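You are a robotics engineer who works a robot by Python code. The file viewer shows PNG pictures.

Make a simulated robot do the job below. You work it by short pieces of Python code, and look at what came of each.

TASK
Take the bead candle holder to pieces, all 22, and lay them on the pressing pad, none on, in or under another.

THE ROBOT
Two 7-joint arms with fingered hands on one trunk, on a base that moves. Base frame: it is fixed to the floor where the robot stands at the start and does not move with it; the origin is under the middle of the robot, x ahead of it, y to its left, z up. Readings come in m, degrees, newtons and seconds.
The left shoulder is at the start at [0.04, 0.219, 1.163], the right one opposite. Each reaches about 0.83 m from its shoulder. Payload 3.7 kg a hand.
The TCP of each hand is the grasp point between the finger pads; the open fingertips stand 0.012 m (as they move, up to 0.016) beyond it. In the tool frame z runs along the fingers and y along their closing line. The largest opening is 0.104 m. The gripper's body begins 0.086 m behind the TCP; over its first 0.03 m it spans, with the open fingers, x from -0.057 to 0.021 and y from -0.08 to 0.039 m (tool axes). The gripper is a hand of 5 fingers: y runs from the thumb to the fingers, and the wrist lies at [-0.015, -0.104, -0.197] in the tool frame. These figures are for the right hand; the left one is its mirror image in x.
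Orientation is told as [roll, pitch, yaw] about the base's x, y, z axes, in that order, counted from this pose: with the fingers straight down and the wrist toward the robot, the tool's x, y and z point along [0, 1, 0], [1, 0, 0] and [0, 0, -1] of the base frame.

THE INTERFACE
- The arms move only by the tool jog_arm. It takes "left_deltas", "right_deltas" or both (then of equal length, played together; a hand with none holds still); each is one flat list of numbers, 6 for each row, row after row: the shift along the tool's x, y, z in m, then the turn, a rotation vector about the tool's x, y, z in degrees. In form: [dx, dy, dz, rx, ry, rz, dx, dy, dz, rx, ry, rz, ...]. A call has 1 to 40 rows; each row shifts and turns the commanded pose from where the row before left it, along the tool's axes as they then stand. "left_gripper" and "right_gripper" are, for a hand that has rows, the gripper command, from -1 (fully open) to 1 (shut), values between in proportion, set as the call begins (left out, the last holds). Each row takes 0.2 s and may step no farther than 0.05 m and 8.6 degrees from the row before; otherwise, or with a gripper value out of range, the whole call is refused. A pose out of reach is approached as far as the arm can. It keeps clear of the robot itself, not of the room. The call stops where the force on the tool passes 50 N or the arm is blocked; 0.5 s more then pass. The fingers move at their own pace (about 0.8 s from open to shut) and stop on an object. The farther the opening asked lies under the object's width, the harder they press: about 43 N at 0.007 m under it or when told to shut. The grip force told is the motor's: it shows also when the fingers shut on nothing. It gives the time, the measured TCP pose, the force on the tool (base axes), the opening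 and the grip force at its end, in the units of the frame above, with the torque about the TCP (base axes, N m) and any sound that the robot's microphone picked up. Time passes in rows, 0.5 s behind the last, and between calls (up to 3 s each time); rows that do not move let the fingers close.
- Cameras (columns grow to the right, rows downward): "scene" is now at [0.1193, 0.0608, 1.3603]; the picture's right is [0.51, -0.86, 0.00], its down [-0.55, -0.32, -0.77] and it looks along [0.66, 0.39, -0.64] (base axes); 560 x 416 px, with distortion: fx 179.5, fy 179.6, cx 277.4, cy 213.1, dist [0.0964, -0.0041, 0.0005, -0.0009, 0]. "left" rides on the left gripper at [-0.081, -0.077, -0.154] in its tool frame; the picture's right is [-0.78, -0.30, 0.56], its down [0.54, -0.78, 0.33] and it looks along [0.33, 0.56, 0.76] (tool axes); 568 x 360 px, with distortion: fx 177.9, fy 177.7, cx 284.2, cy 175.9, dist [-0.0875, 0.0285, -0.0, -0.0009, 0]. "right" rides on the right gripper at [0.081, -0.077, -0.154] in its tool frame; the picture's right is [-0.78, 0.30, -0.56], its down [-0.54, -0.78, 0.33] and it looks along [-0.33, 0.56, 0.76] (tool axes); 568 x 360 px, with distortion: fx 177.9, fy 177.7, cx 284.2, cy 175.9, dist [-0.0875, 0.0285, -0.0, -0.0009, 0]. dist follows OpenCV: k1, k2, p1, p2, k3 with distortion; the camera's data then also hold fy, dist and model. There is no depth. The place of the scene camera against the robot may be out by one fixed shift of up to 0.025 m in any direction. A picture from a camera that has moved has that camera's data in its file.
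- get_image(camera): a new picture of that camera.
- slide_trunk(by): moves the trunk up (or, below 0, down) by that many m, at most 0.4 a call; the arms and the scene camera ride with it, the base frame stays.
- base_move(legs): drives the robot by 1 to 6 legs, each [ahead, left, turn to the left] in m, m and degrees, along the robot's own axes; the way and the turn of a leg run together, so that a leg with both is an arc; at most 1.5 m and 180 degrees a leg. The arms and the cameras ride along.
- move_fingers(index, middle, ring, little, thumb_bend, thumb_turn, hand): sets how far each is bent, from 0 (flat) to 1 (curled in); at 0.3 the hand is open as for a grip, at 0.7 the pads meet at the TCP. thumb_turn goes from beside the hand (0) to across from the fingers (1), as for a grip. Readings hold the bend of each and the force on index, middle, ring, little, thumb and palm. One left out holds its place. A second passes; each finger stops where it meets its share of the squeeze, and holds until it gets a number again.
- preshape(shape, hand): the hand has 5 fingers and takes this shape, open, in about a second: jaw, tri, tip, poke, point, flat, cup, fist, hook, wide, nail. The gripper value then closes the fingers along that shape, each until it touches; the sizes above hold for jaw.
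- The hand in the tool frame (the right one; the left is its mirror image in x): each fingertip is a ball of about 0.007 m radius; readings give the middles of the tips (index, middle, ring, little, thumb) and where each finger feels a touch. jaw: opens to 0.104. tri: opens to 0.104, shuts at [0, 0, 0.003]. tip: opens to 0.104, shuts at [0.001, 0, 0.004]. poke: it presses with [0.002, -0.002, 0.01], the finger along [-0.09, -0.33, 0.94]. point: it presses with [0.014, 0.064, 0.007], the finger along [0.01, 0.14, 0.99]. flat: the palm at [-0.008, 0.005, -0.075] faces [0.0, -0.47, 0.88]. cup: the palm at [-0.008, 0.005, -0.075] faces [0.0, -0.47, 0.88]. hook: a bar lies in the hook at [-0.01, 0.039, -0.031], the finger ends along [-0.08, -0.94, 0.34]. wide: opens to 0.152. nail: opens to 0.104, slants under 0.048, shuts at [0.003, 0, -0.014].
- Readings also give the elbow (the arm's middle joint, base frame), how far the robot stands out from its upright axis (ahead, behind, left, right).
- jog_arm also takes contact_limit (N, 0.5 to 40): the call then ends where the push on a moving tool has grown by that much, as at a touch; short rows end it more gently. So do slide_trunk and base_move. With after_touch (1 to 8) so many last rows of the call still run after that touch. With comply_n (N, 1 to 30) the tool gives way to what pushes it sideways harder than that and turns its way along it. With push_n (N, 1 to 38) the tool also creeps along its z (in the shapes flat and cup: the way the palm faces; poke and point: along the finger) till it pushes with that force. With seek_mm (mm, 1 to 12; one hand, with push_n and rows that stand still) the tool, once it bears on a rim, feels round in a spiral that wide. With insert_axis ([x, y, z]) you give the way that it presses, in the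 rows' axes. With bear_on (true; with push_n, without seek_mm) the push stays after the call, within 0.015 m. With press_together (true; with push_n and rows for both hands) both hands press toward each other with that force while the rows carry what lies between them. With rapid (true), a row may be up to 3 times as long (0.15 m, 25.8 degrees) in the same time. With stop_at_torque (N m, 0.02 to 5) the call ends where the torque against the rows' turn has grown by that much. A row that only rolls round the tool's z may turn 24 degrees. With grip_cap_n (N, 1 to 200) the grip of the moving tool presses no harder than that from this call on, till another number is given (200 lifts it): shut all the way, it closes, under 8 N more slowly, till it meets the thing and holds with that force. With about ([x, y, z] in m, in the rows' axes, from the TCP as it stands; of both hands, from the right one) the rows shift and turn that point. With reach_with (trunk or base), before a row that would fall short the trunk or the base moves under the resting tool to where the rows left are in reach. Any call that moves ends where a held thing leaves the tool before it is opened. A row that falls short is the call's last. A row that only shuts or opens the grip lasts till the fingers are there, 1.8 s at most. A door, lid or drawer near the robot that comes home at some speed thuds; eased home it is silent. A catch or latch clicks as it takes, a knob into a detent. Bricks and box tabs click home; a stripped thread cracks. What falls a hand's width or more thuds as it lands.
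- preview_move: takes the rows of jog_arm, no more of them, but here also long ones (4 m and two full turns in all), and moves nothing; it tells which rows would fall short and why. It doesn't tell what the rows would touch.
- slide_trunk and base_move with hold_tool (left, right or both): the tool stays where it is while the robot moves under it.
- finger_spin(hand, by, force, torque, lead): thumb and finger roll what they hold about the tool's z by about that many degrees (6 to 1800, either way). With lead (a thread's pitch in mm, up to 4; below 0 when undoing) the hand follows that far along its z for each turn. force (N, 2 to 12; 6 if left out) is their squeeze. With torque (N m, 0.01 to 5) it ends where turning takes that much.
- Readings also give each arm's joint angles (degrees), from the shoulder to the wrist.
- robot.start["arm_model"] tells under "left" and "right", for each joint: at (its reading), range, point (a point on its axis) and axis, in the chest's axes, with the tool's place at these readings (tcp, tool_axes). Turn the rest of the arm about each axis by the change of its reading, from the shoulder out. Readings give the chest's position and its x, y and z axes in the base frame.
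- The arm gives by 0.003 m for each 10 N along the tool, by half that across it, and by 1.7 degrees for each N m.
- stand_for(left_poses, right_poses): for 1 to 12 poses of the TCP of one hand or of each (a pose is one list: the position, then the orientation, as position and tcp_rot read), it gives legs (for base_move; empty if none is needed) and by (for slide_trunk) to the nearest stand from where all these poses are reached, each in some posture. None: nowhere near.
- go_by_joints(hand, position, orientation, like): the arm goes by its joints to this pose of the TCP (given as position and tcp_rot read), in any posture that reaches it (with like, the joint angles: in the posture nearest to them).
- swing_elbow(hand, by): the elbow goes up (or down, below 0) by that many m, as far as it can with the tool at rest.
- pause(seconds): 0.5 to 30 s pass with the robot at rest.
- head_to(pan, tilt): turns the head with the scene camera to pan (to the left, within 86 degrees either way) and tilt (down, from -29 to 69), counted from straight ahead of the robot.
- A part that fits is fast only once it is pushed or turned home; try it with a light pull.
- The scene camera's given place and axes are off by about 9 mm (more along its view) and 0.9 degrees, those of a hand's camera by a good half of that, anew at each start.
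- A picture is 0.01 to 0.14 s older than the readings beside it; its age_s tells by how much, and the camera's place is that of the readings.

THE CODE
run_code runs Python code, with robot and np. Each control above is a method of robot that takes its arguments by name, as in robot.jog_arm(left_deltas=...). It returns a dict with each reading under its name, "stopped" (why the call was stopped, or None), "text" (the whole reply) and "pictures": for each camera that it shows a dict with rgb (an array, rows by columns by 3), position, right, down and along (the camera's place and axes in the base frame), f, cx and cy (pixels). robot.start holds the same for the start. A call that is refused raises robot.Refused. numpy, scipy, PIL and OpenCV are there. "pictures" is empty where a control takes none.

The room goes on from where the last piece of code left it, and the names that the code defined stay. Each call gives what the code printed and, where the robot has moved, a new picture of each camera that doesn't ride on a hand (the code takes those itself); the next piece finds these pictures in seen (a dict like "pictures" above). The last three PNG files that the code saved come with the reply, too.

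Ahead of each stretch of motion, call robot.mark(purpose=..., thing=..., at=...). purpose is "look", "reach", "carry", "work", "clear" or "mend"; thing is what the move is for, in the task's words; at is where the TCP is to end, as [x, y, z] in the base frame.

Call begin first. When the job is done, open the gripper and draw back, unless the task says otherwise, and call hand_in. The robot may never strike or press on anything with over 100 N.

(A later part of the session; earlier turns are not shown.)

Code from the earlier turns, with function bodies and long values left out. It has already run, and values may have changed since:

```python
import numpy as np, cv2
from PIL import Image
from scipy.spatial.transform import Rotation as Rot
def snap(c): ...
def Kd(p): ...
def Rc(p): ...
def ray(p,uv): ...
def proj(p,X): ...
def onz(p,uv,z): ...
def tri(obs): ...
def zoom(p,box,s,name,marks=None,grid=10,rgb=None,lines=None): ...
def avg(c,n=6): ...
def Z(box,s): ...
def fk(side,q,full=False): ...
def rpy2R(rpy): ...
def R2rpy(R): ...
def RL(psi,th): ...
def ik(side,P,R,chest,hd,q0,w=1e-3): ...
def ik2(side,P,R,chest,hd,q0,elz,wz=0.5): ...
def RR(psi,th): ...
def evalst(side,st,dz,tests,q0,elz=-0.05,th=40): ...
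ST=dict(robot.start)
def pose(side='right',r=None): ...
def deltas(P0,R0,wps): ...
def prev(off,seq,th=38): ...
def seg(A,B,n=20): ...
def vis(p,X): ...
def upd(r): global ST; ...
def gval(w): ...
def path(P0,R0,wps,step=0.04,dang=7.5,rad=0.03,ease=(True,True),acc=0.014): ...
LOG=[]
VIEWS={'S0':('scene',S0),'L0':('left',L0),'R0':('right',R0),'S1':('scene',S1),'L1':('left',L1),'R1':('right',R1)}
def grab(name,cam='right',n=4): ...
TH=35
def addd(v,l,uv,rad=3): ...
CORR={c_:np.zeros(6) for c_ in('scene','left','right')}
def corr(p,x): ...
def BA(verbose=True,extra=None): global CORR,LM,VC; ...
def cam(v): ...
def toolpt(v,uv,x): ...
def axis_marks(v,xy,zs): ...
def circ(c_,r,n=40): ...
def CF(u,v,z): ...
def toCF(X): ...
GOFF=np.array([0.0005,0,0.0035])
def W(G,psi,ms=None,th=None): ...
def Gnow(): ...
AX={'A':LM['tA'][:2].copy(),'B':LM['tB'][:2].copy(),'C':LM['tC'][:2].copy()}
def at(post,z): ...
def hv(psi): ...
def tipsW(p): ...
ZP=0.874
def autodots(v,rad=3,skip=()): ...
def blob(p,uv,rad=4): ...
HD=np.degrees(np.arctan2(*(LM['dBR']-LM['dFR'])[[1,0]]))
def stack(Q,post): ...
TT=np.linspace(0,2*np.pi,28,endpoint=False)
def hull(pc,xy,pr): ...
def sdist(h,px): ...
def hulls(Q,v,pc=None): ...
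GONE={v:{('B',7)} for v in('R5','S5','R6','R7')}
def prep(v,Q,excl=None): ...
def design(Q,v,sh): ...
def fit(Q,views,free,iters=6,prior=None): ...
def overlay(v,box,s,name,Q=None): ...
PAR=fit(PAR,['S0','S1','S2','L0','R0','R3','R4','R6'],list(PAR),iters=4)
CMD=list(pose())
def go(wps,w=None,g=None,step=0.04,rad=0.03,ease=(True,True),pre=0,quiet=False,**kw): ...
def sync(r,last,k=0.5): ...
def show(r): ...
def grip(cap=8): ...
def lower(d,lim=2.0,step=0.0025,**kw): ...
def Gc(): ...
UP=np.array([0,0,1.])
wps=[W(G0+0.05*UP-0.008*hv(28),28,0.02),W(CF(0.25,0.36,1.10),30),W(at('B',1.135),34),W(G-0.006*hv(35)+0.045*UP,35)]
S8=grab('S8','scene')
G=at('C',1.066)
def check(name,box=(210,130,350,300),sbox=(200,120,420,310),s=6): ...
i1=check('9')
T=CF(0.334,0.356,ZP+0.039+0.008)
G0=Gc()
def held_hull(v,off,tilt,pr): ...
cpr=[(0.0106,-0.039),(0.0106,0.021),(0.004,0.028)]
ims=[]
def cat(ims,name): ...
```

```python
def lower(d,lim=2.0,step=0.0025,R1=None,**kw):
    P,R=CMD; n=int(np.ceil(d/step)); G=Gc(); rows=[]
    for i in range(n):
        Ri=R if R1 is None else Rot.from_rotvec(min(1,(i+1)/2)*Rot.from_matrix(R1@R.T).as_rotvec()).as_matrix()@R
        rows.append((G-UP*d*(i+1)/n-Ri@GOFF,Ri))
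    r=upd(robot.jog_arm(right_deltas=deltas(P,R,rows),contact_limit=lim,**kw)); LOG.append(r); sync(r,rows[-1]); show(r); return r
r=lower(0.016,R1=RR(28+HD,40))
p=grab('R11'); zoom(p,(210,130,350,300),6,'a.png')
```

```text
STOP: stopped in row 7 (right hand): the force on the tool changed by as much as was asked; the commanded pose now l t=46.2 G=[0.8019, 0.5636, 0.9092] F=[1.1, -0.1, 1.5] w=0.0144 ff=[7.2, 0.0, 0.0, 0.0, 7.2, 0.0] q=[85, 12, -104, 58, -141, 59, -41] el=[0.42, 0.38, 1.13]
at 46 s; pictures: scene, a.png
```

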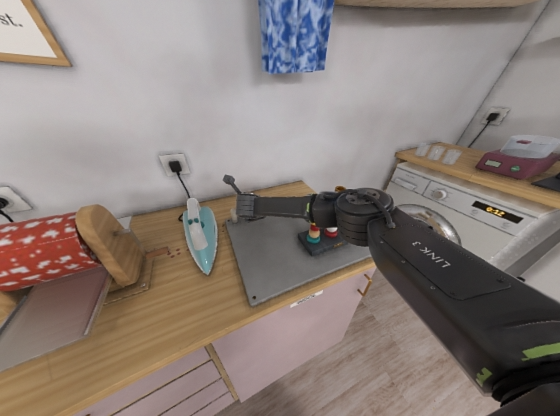

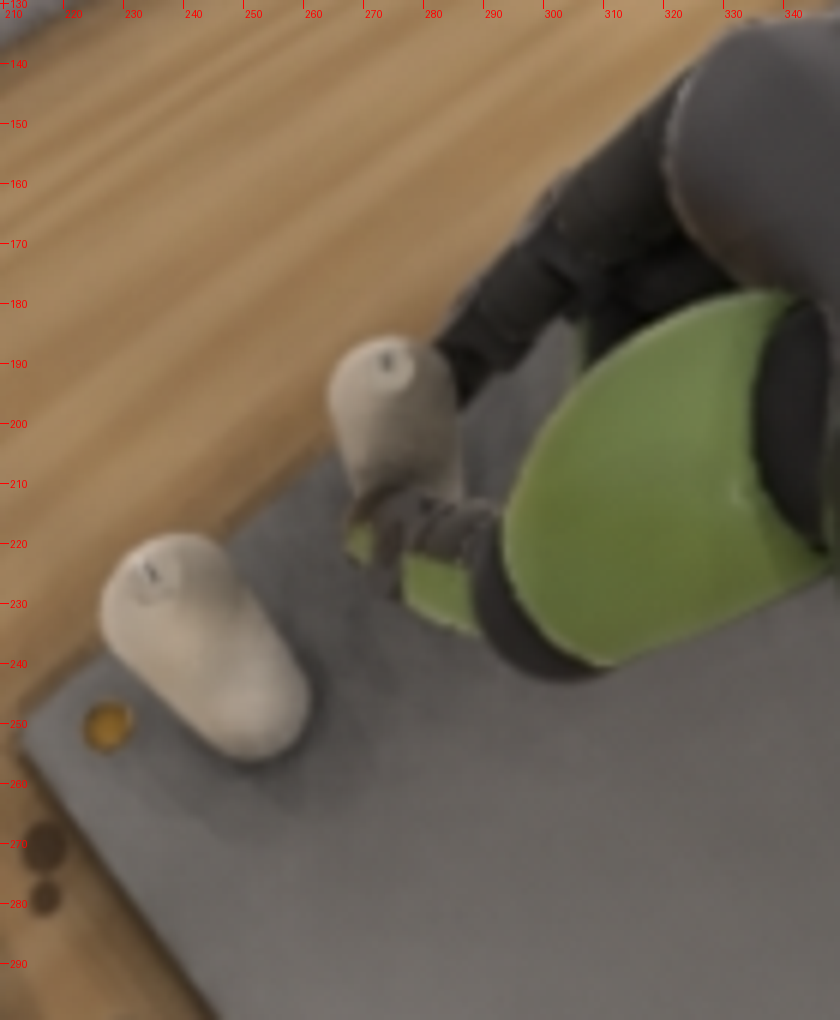

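```python
GOFF=np.array([-0.0006,-0.0012,0.0027])
G0=Gc(); G=at('B',1.0675)
robot.mark(purpose='reach',thing='middle candle cup',at=list(W(G,28)[0]))
wps=[W(G0+0.05*UP-0.008*hv(28),28,0.02,th=40),W(CF(0.25,0.30,1.11),28),W(at('B',1.125),28),W(G+0.03*UP,28)]
r=go(wps,w=0.05,pre=1,rad=[0.02,0.06,0.04])
i1=check('12'); GONE['R12']=GONE['S12']={('B',7),('C',6)}
i1.save('a.png'); overlay('R12',(240,175,320,265),10,'b.png')
```

```text
rows 17 err mm [ 0.1 -0.3  0.7] deg [-0.  -0.1  0.1] t=51.4 G=[0.5917, 0.3007, 1.0982] F=[-0.2, 0.1, -0.7] w=0.0501 ff=[0.0, 0.1, 0.1, 0.1, 0.1, 0.1] q=[112, 73, -97, 116, -122, 77, -67] el=[0.2, 0.13, 1.2]
at 51 s; pictures: scene, a.png, b.png
```

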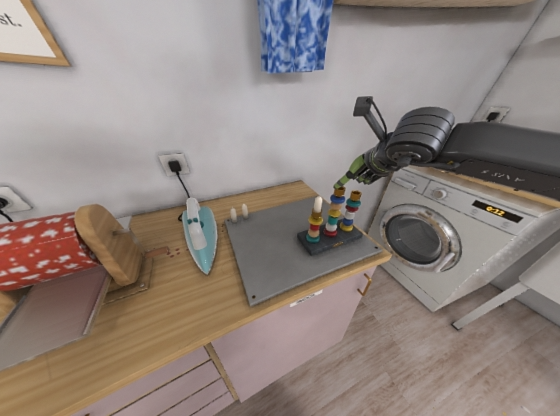

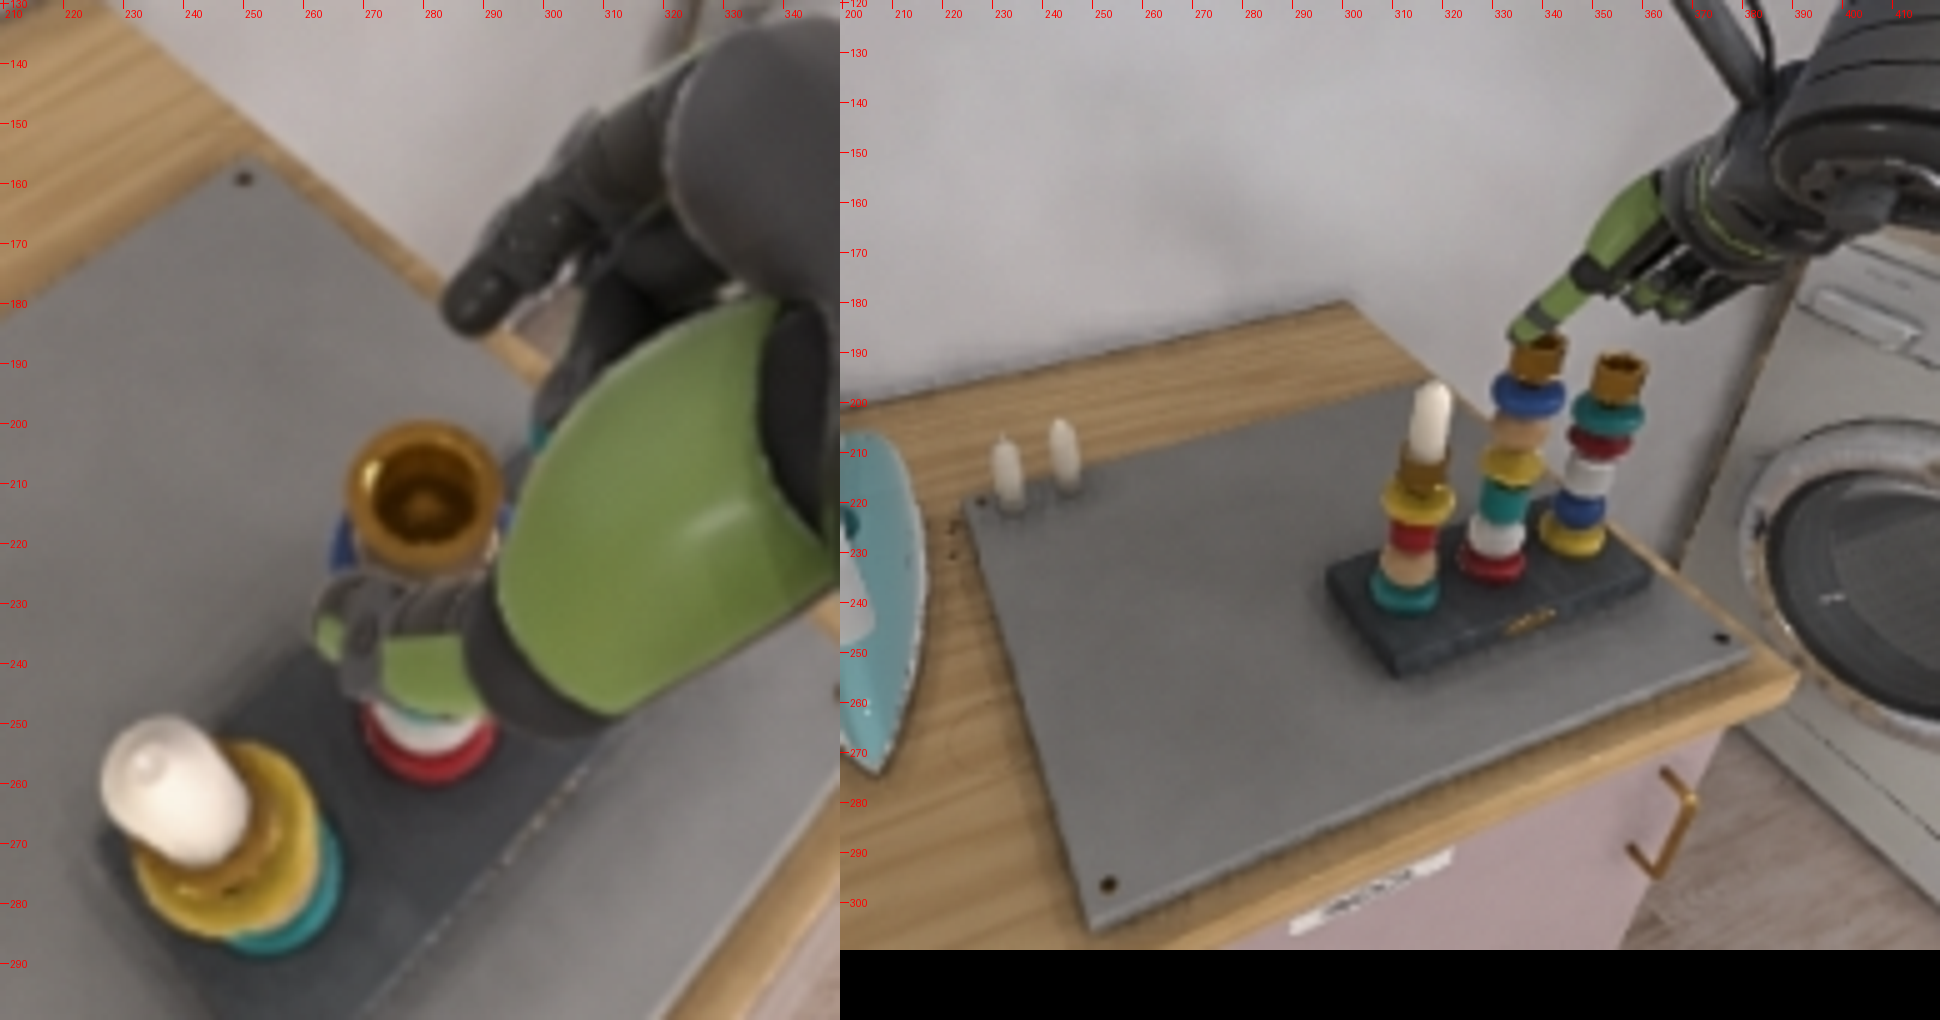

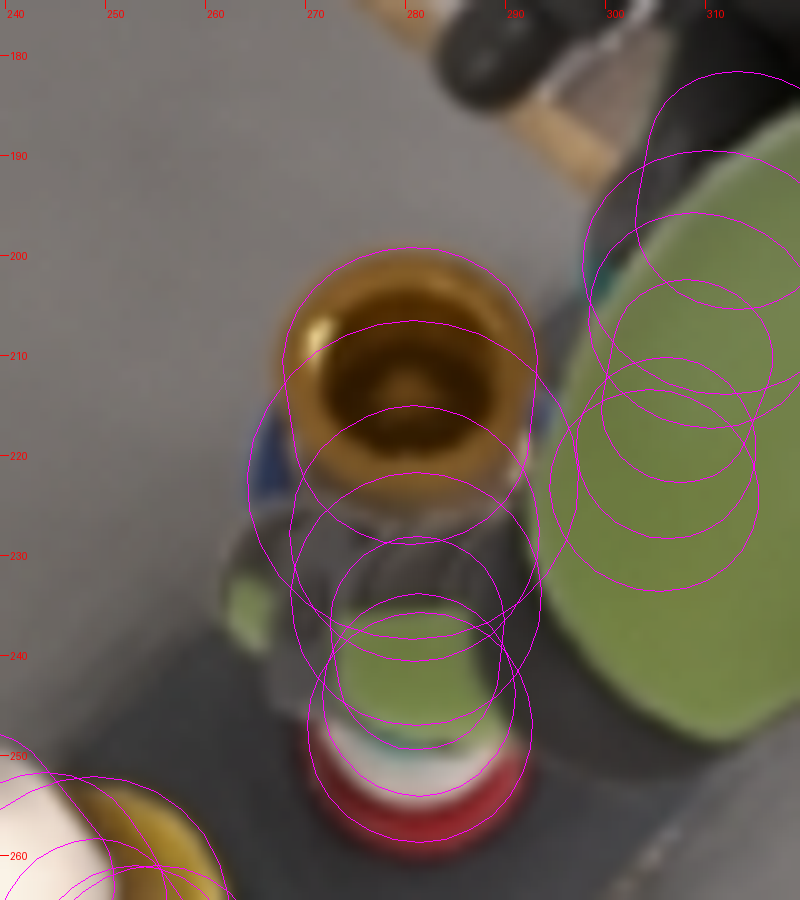

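```python
r=go([W(G+0.0005*hv(28),28)])
r=grip(8)
i1=check('13')
T=CF(0.334,0.298,ZP+0.03)
robot.mark(purpose='carry',thing='middle candle cup',at=list(W(T,28)[0]))
r=go([(CMD[0]+0.03*UP,CMD[1])],step=0.008,contact_limit=4)
i2=check('14'); i1.save('a.png'); i2.save('b.png')
zoom(VIEWS['S14'][1],(315,155,375,215),16,'c.png')
```

```text
rows 3 err mm [-0.9 -1.5  0.8] deg [-0.1 -0.2  0.1] t=52.4 G=[0.5912, 0.2997, 1.0683] F=[-0.6, 0.5, -0.2] w=0.0501 ff=[0.0, 0.0, 0.0, 0.0, 0.1, 0.1] q=[108, 74, -98, 117, -126, 74, -64] el=[0.2, 0.13, 1.19] 
t=55.0 G=[0.5913, 0.2992, 1.0681] F=[1.2, -2.4, -0.6] w=0.0245 ff=[8.6, 0.0, 0.1, 0.0, 6.5, 0.0] q=[108, 74, -98, 117, -126, 74, -64] el=[0.2, 0.13, 1.19] 
   tips [0.0001, 0.0179, 0.0042] [-0.0006, -0.0201, 0.0029]
rows 4 err mm [  0.4   0.  -27.5] deg [ 0.1 -0.2  0. ] STOP: stopped in row 2 (right hand): the force on the tool changed by as much as was asked; the commanded pose now l t=56.0 G=[0.5919, 0.3001, 1.0704] F=[1.9, -2.5, 0.8] w=0.0242 ff=[9.4, 0.0, 0.0, 0.0, 6.4, 0.1] q=[108, 74, -98, 117, -126, 74, -64] el=[0.2, 0.13, 1.19]
at 56 s; pictures: scene, a.png, b.png, c.png
```

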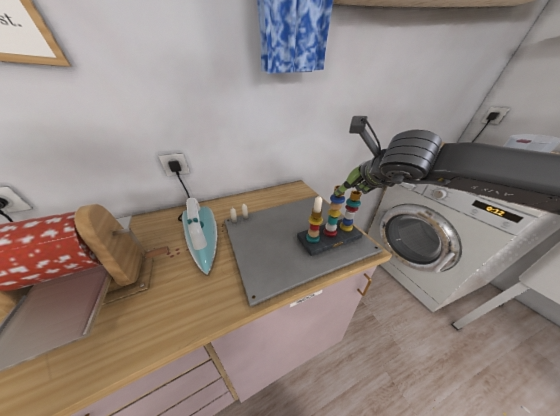

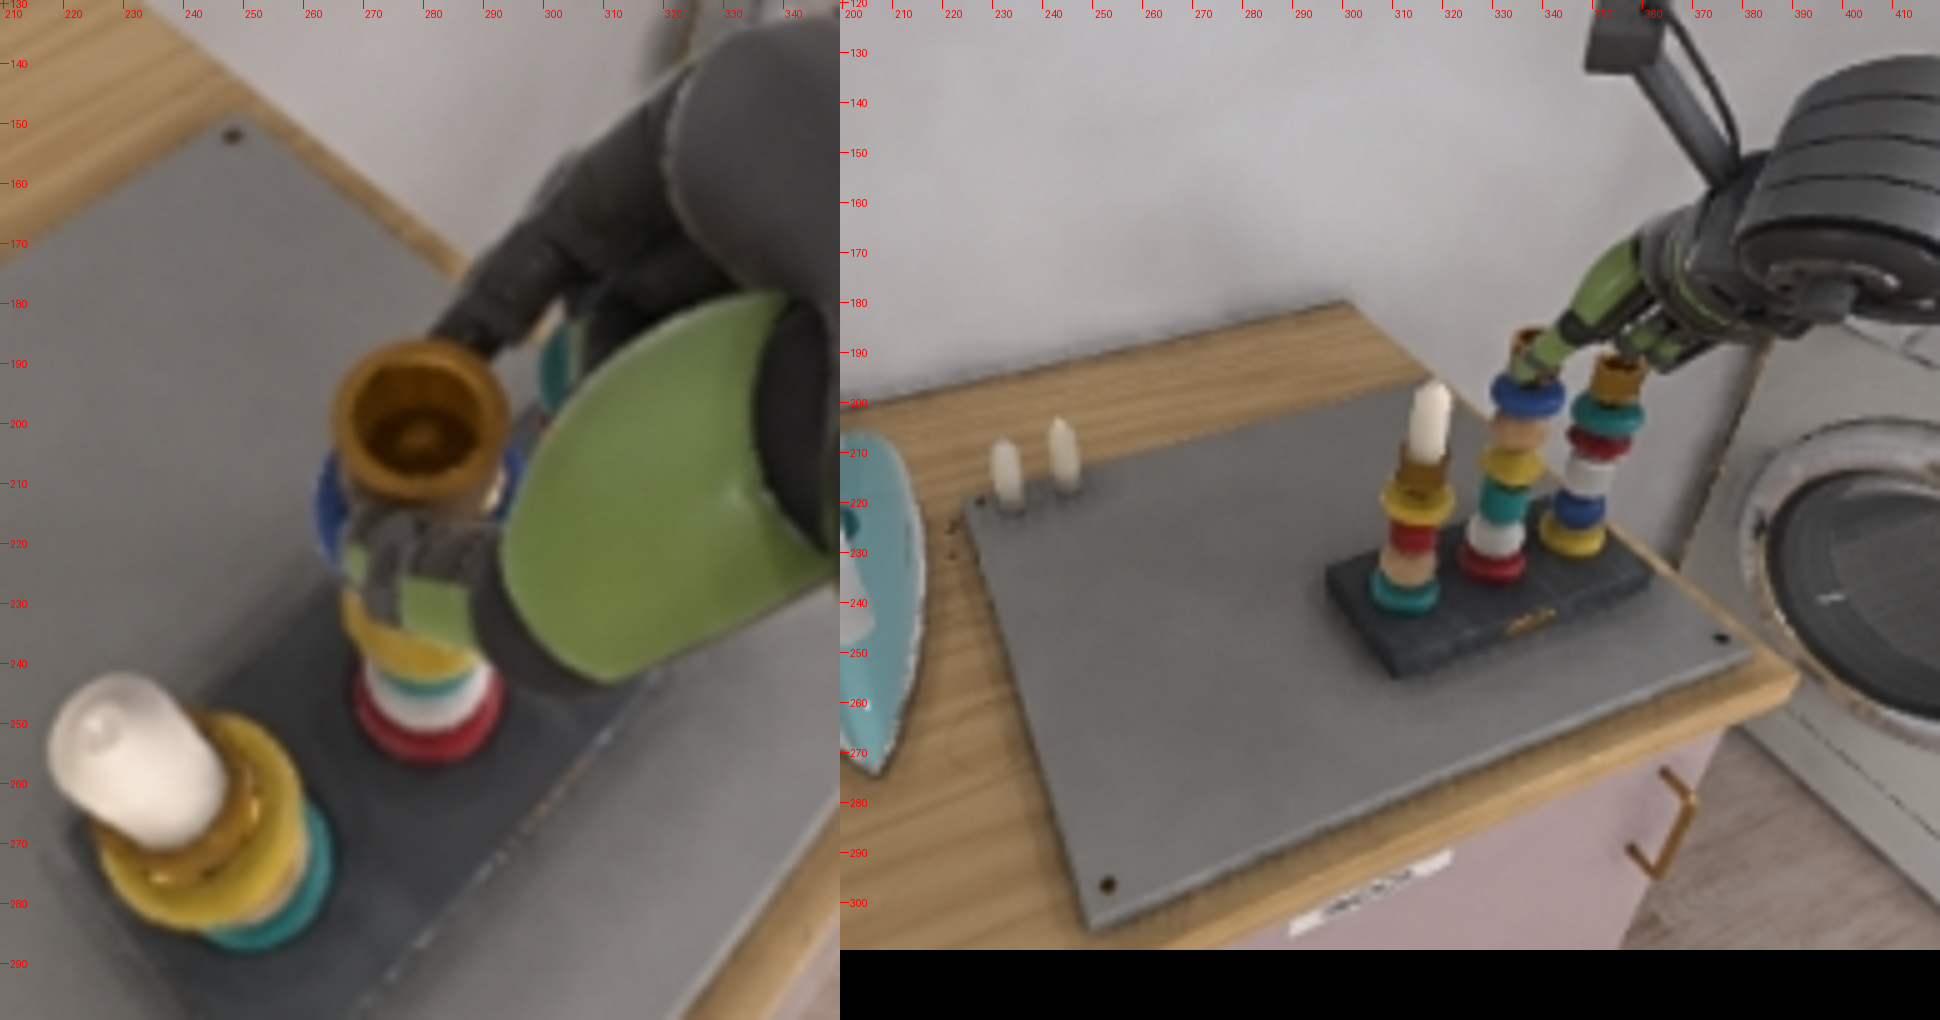

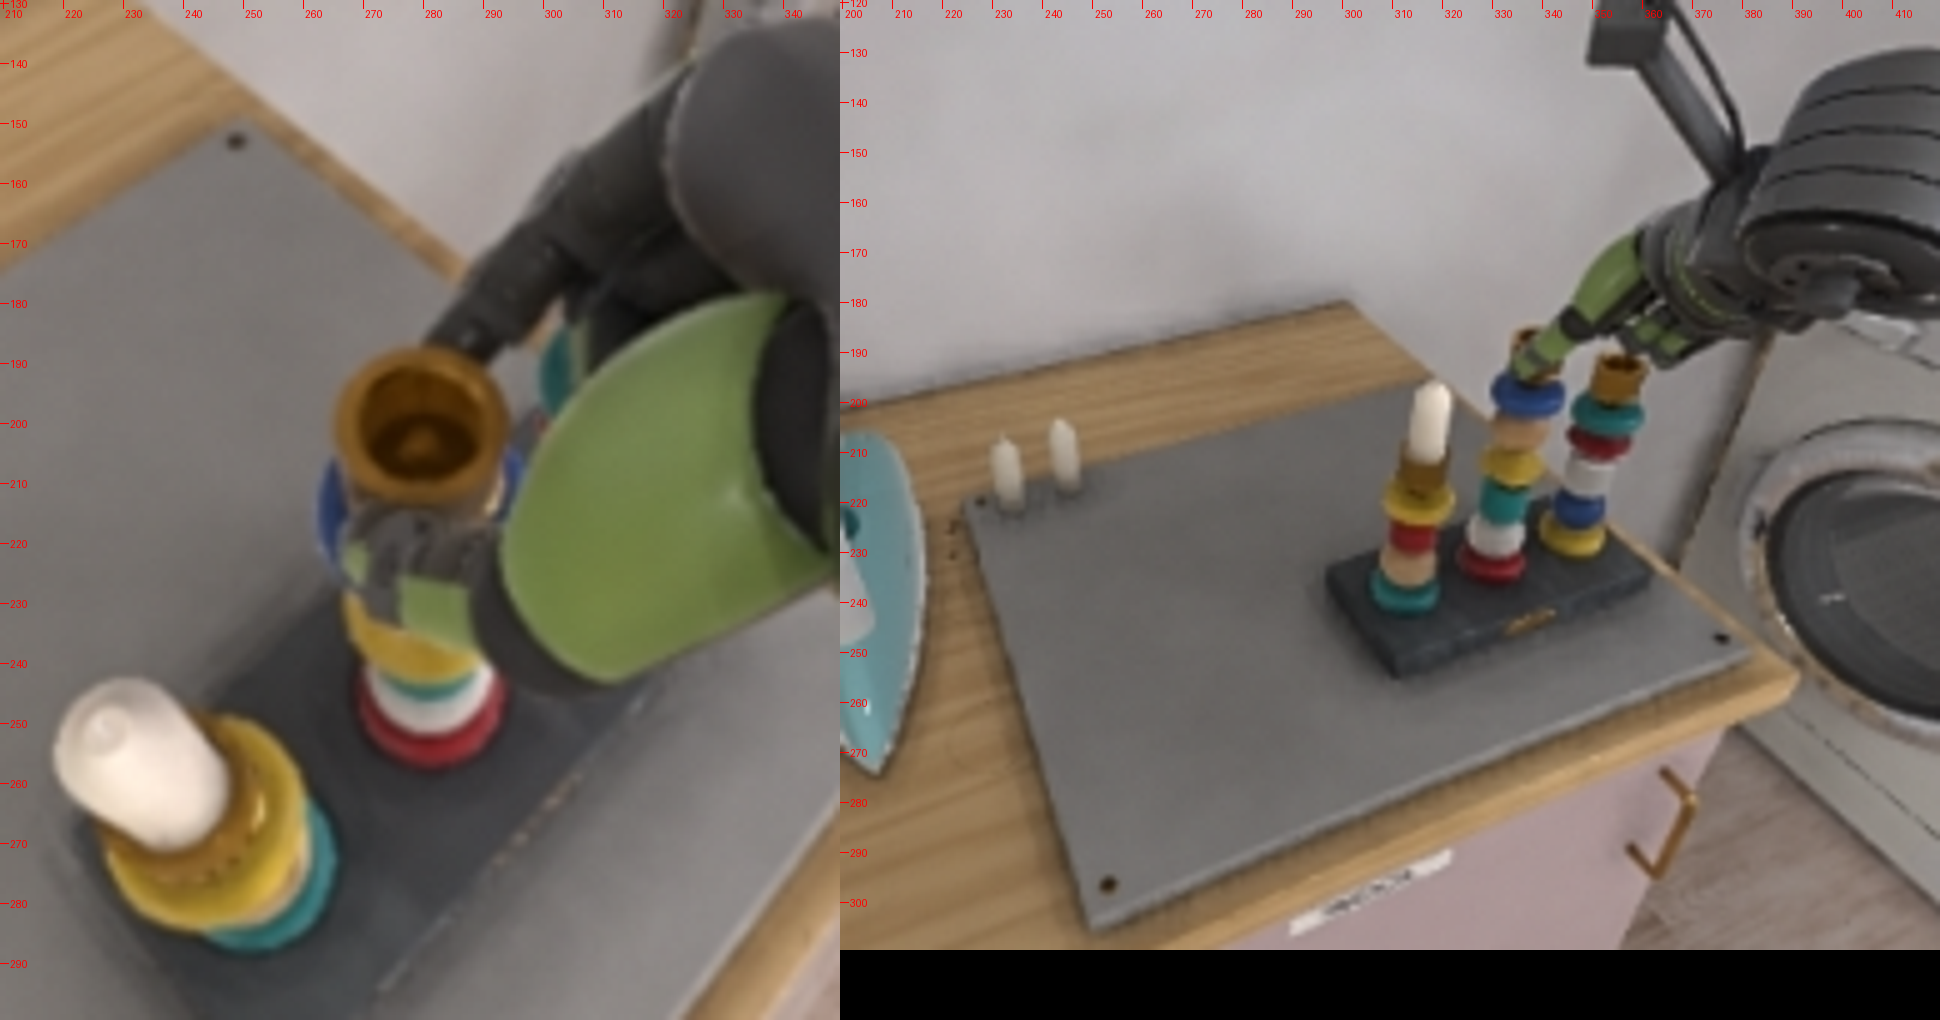

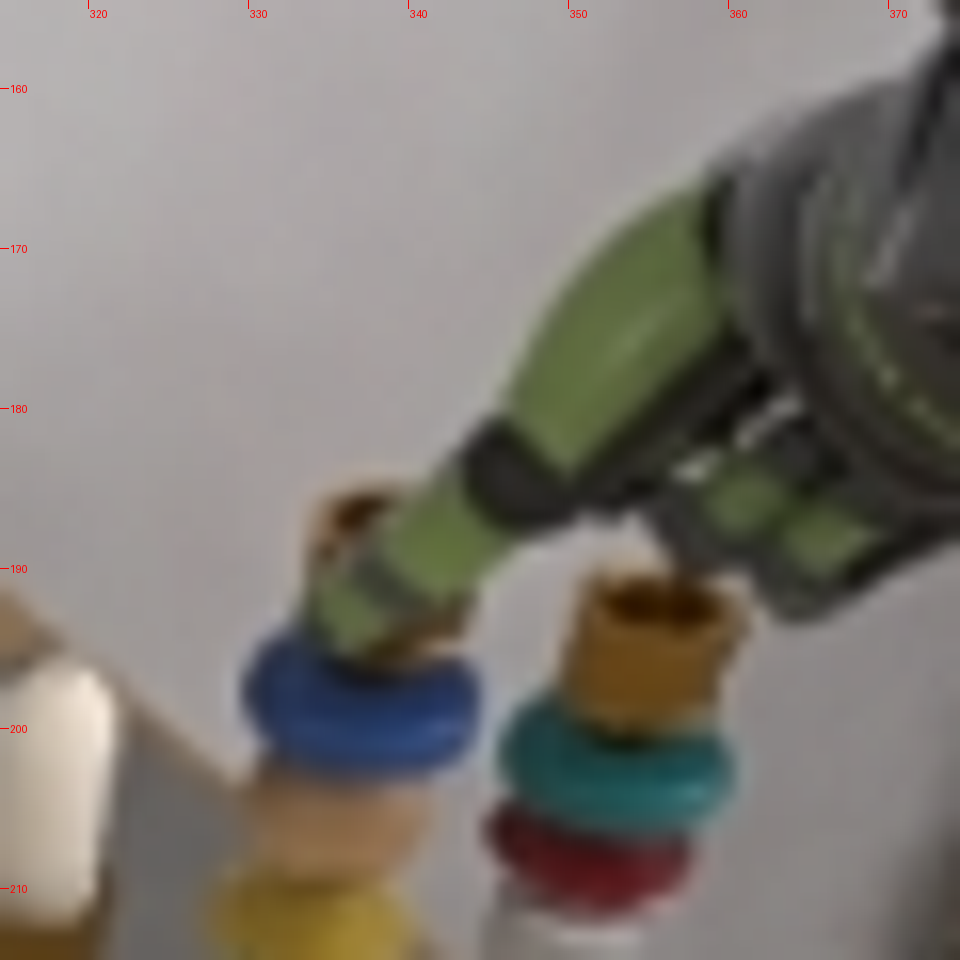

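```python
print(r['text'])
r=upd(robot.pause(seconds=1.0)); show(r); print(r['right_torque'])
p=avg('right',12)
def gam(p,g=0.55): return (255*(p['rgb']/255.)**g)
cat([zoom(p,(260,182,300,218),18,None,rgb=gam(p)),zoom(VIEWS['R8'][1],(205,228,255,275),14,None,rgb=gam(VIEWS['R8'][1]))],'a.png')
q=avg('scene',12)
cat([zoom(q,(305,200,330,230),24,None,rgb=gam(q,0.7)),zoom(q,(340,185,365,215),24,None,rgb=gam(q,0.7)),zoom(VIEWS['S8'][1],(326,182,351,212),24,None,rgb=gam(VIEWS['S8'][1],0.7))],'b.png')
```

```text
clock: 56.0
left_position: [0.3279, 1.0169, 1.3015]
left_tcp_rot: [-0.1, 0.1, 0.3]
left_force: [0.5, -0.3, -0.2]
left_torque: [-0.05, 0.01, 0.0]
left_width: 0.1036
left_gripper_force: 0.0
left_shape: jaw
left_bend: [0.3, 0.3, 0.3, 0.3, 0.3, 0.97]
left_finger forces: [0.0, 0.1, 0.0, 0.0, 0.1, 0.1]
left_fingertips: [[-0.0064, 0.0578, 0.0035], [0.0107, 0.0591, 0.0049], [0.0275, 0.0592, 0.0002], [0.0427, 0.0566, -0.0186], [-0.0011, -0.0585, 0.0023]]
left_joint angles: [33.9, 122.7, 17.1, 106.5, 125.0, -92.0, 23.2]
left_elbow: [0.0156, 1.1298, 1.3186]
right_position: [0.5917, 0.2985, 1.073]
right_tcp_rot: [35.2, -0.2, -56.2]
right_force: [1.9, -2.5, 0.8]
right_torque: [-0.05, -0.03, -0.02]
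right_width: 0.0242
right_gripper_force: 8.2
right_shape: tip
right_bend: [0.6, 1.0, 1.0, 1.0, 0.6, 1.0]
right_finger forces: [9.4, 0.0, 0.0, 0.0, 6.4, 0.1]
right_fingertips: [[0.0001, 0.0179, 0.0042], [-0.0091, -0.0021, -0.059], [-0.0256, -0.0049, -0.0648], [-0.0375, -0.0059, -0.0697], [-0.0006, -0.0201, 0.0029]]
right_touch: [[0.001, 0.0149, 0.0053], -, -, -, [0.0001, -0.0155, 0.0022]]
right_joint angles: [108.3, 73.7, -97.9, 117.1, -125.6, 74.1, -63.9]
right_elbow: [0.2035, 0.1303, 1.1917]
right joints allow a turn about the tool's z of: [270.0, -60.0]
trunk travel left (down, up): [-0.396, 0.075]
robot x, y, heading: [0.0607, 0.6436, -0.1]
stands out: [0.555, 0.347, 0.559, 0.586]
chest position: [0.0584, 0.6471, 1.1593]
chest axes: [[1.0, 0.0033, -0.0003], [-0.0033, 1.0, 0.0003], [0.0003, -0.0003, 1.0]]
head pan, tilt: [-18.1, 38.0]
stopped in row 2 (right hand): the force on the tool changed by as much as was asked; the commanded pose now lies on the row's line, as far along as the tool got
t=57.0 G=[0.5919, 0.3001, 1.0704] F=[1.1, -2.2, 0.3] w=0.0242 ff=[9.3, 0.0, 0.1, 0.1, 6.5, 0.1] q=[108, 74, -98, 117, -126, 74, -64] el=[0.2, 0.13, 1.19] 
[0.01, -0.02, -0.04]
at 57 s; pictures: scene, a.png, b.png
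```

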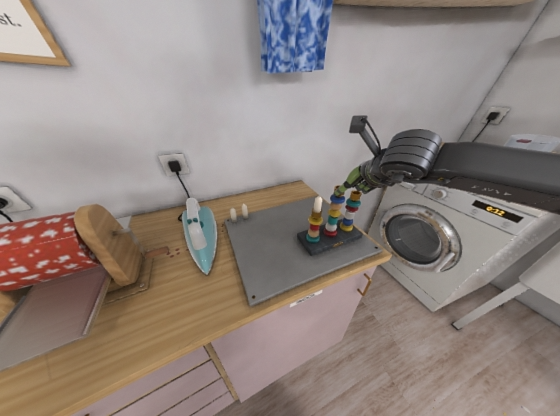

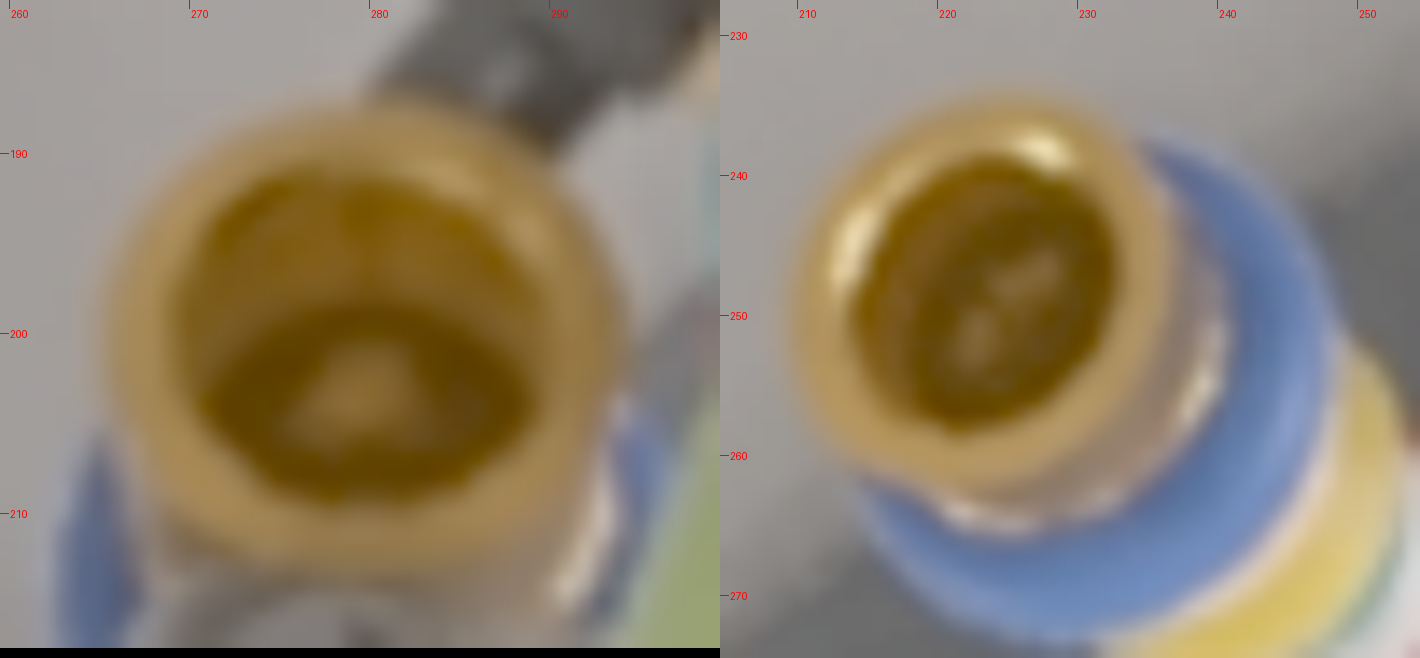

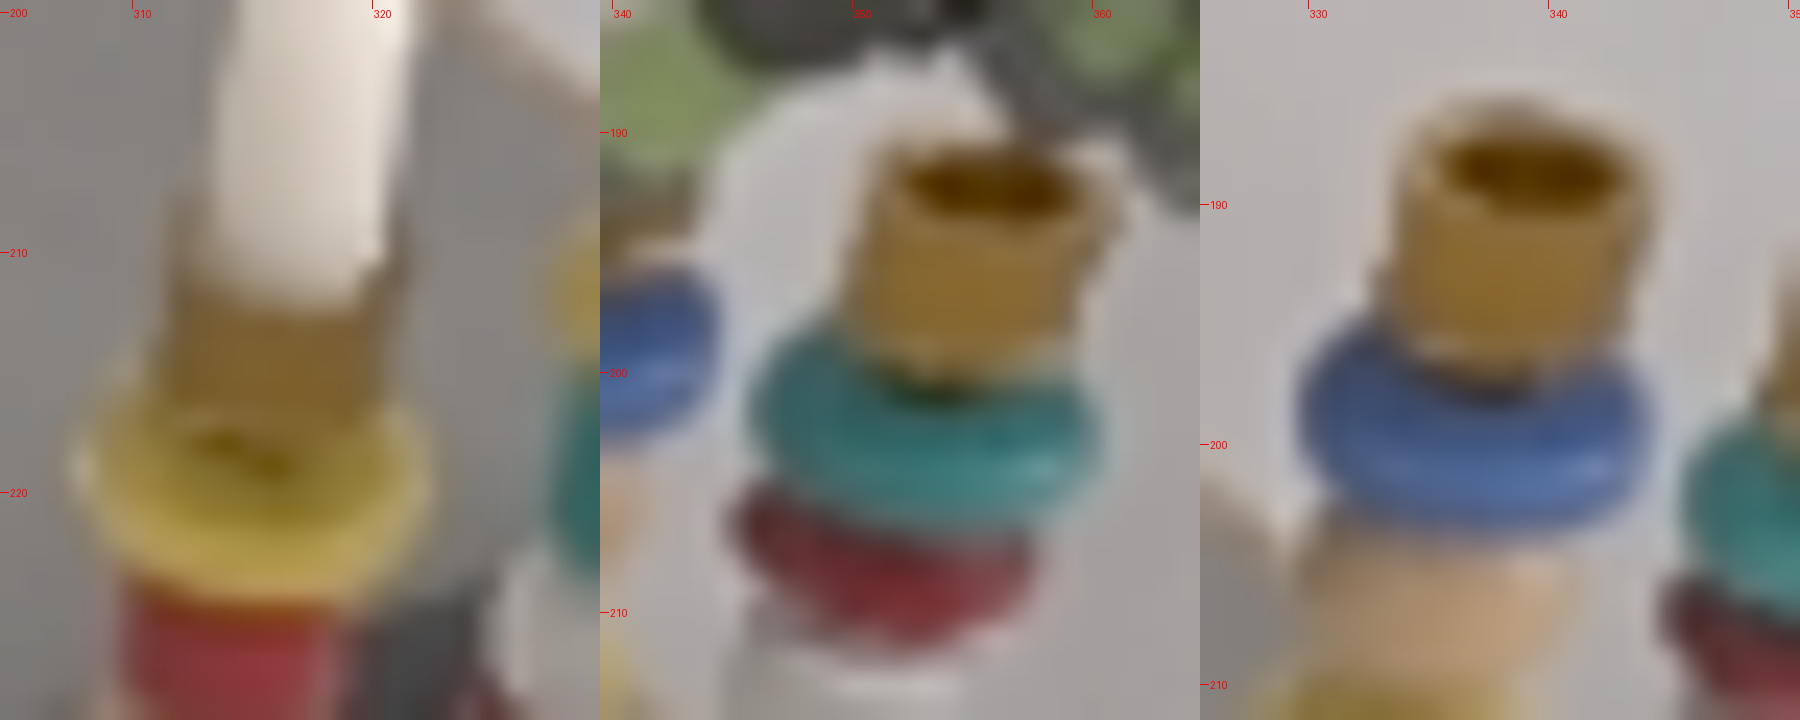

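```python
robot.mark(purpose='work',thing='middle candle cup',at=list(CMD[0]+0.015*UP))
def rowsgo(rows,**kw):
    r=upd(robot.jog_arm(right_deltas=deltas(CMD[0],CMD[1],rows),**kw)); LOG.append(r); sync(r,rows[-1]); show(r); print('   touch',r.get('right_touch'),'T',r['right_torque']); return r
P,R=CMD; d=np.array([0.45,-0.89,0])*0.0008
rows=[(P+d,R)]+[(P+d+UP*0.0012*(i+1),R) for i in range(12)]
r=rowsgo(rows,contact_limit=7)
print(r['stopped'])
check('15').save('a.png')
```

```text
STOP: stopped in row 8 (right hand): the force on the tool changed by as much as was asked; the commanded pose now l t=59.2 G=[0.5912, 0.3007, 1.0712] F=[-0.2, -1.4, -3.3] w=0.0236 ff=[7.6, 0.0, 0.1, 0.0, 6.8, 0.1] q=[108, 74, -98, 117, -125, 74, -64] el=[0.21, 0.13, 1.19] 
   touch [[0.0005, 0.014, 0.0054], None, None, None, [-0.0013, -0.0145, 0.0016]] T [0.0, 0.02, -0.03]
stopped in row 8 (right hand): the force on the tool changed by as much as was asked; the commanded pose now lies on the row's line, as far along as the tool got
at 59 s; pictures: scene, a.png
```

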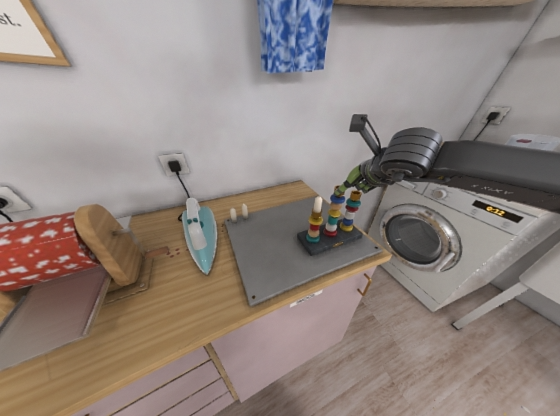

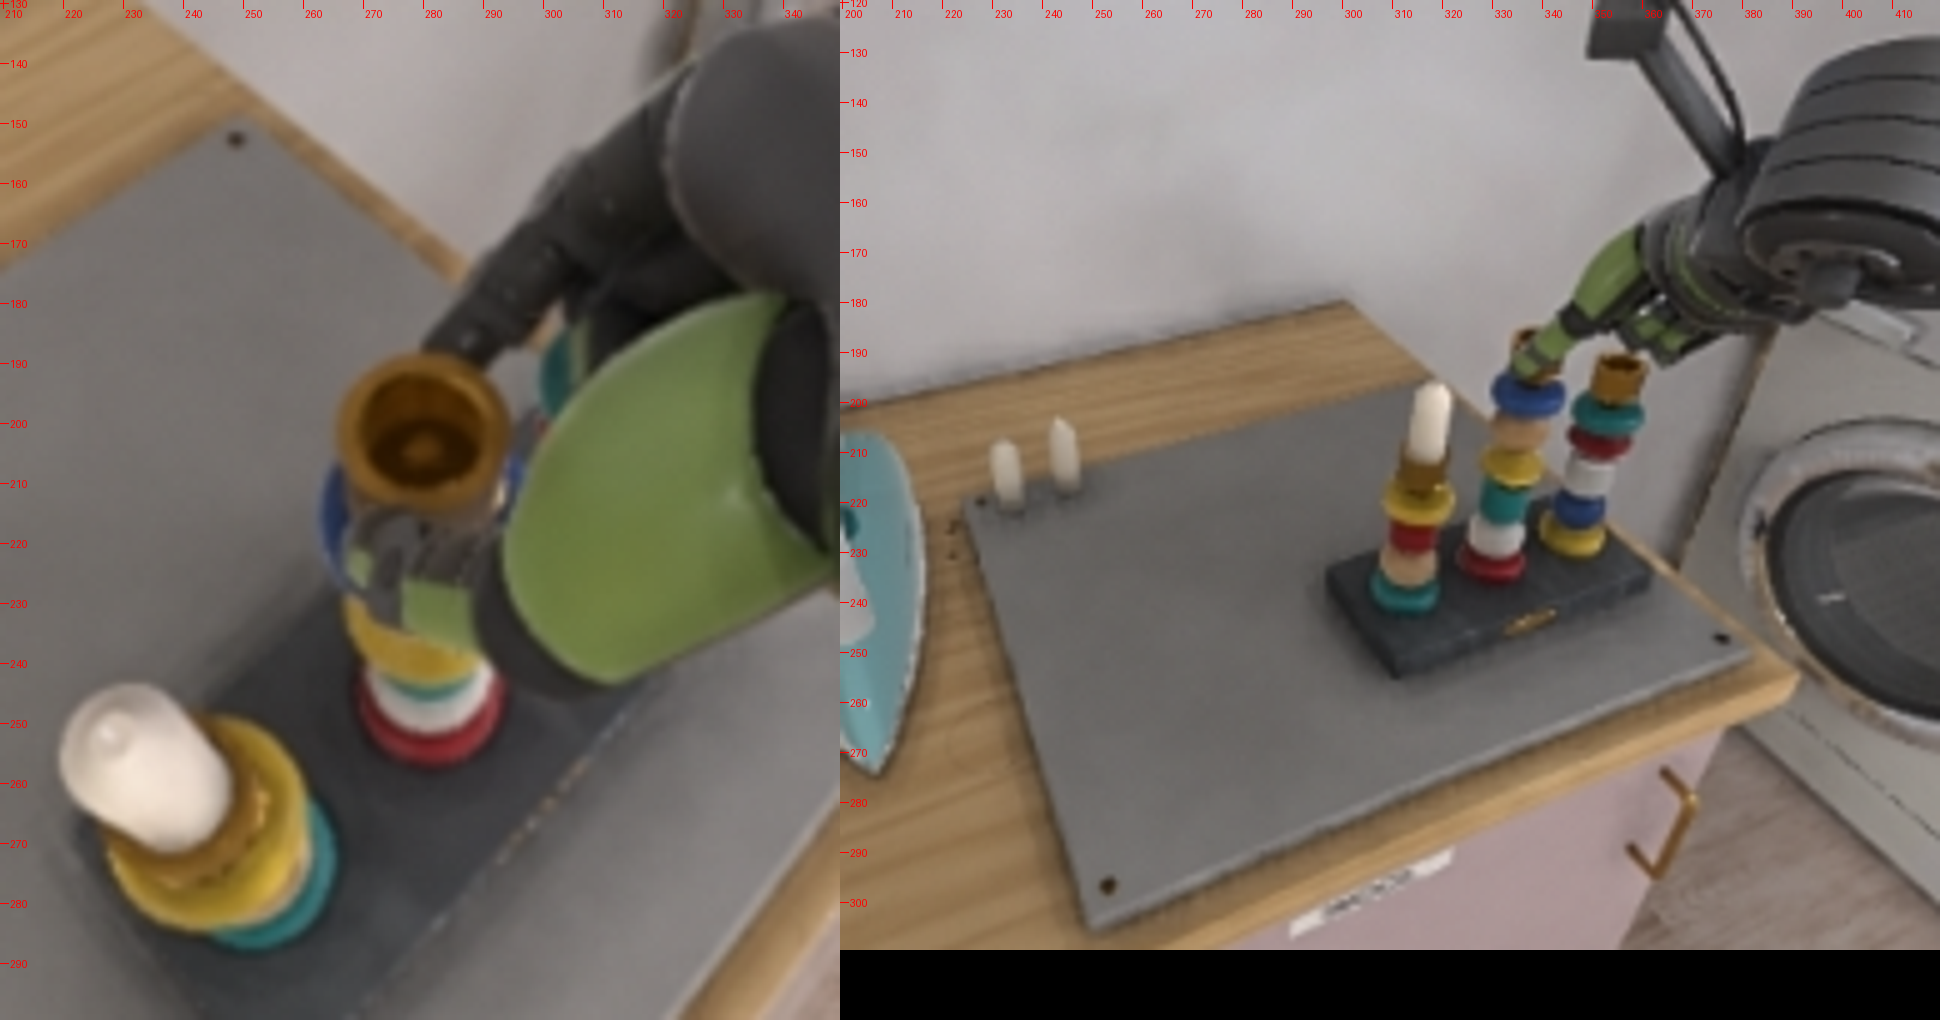

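```python
P,R=CMD
rows=[(P,R)]+[(P+UP*0.001*(i+1),R) for i in range(10)]
r=rowsgo(rows,contact_limit=11,grip_cap_n=18,right_gripper=1)
print(r['stopped'], r['right_gripper_force'])
print([k for k in r.keys() if not k.startswith(('left','right'))])
check('16').save('a.png')
```

```text
STOP: stopped in row 10 (right hand): the force on the tool changed by as much as was asked; the commanded pose now  t=61.7 G=[0.5946, 0.3011, 1.0745] F=[3.2, -0.8, -7.7] w=0.0212 ff=[17.5, 0.0, 0.1, 0.0, 15.7, 0.0] q=[108, 73, -97, 116, -125, 74, -65] el=[0.21, 0.13, 1.19] 
   touch [[0.0003, 0.0139, 0.0035], None, None, None, [-0.0006, -0.0155, 0.002]] T [-0.1, -0.07, 0.02]
stopped in row 10 (right hand): the force on the tool changed by as much as was asked; the commanded pose now lies on the row's line, as far along as the tool got 17.7
['stopped', 'text', 'clock', 'trunk travel left (down, up)', 'robot x, y, heading', 'stands out', 'chest position', 'chest axes', 'head pan, tilt', 'stopped in row 10 (right hand)', 'pictures']
at 62 s; pictures: scene, a.png
```

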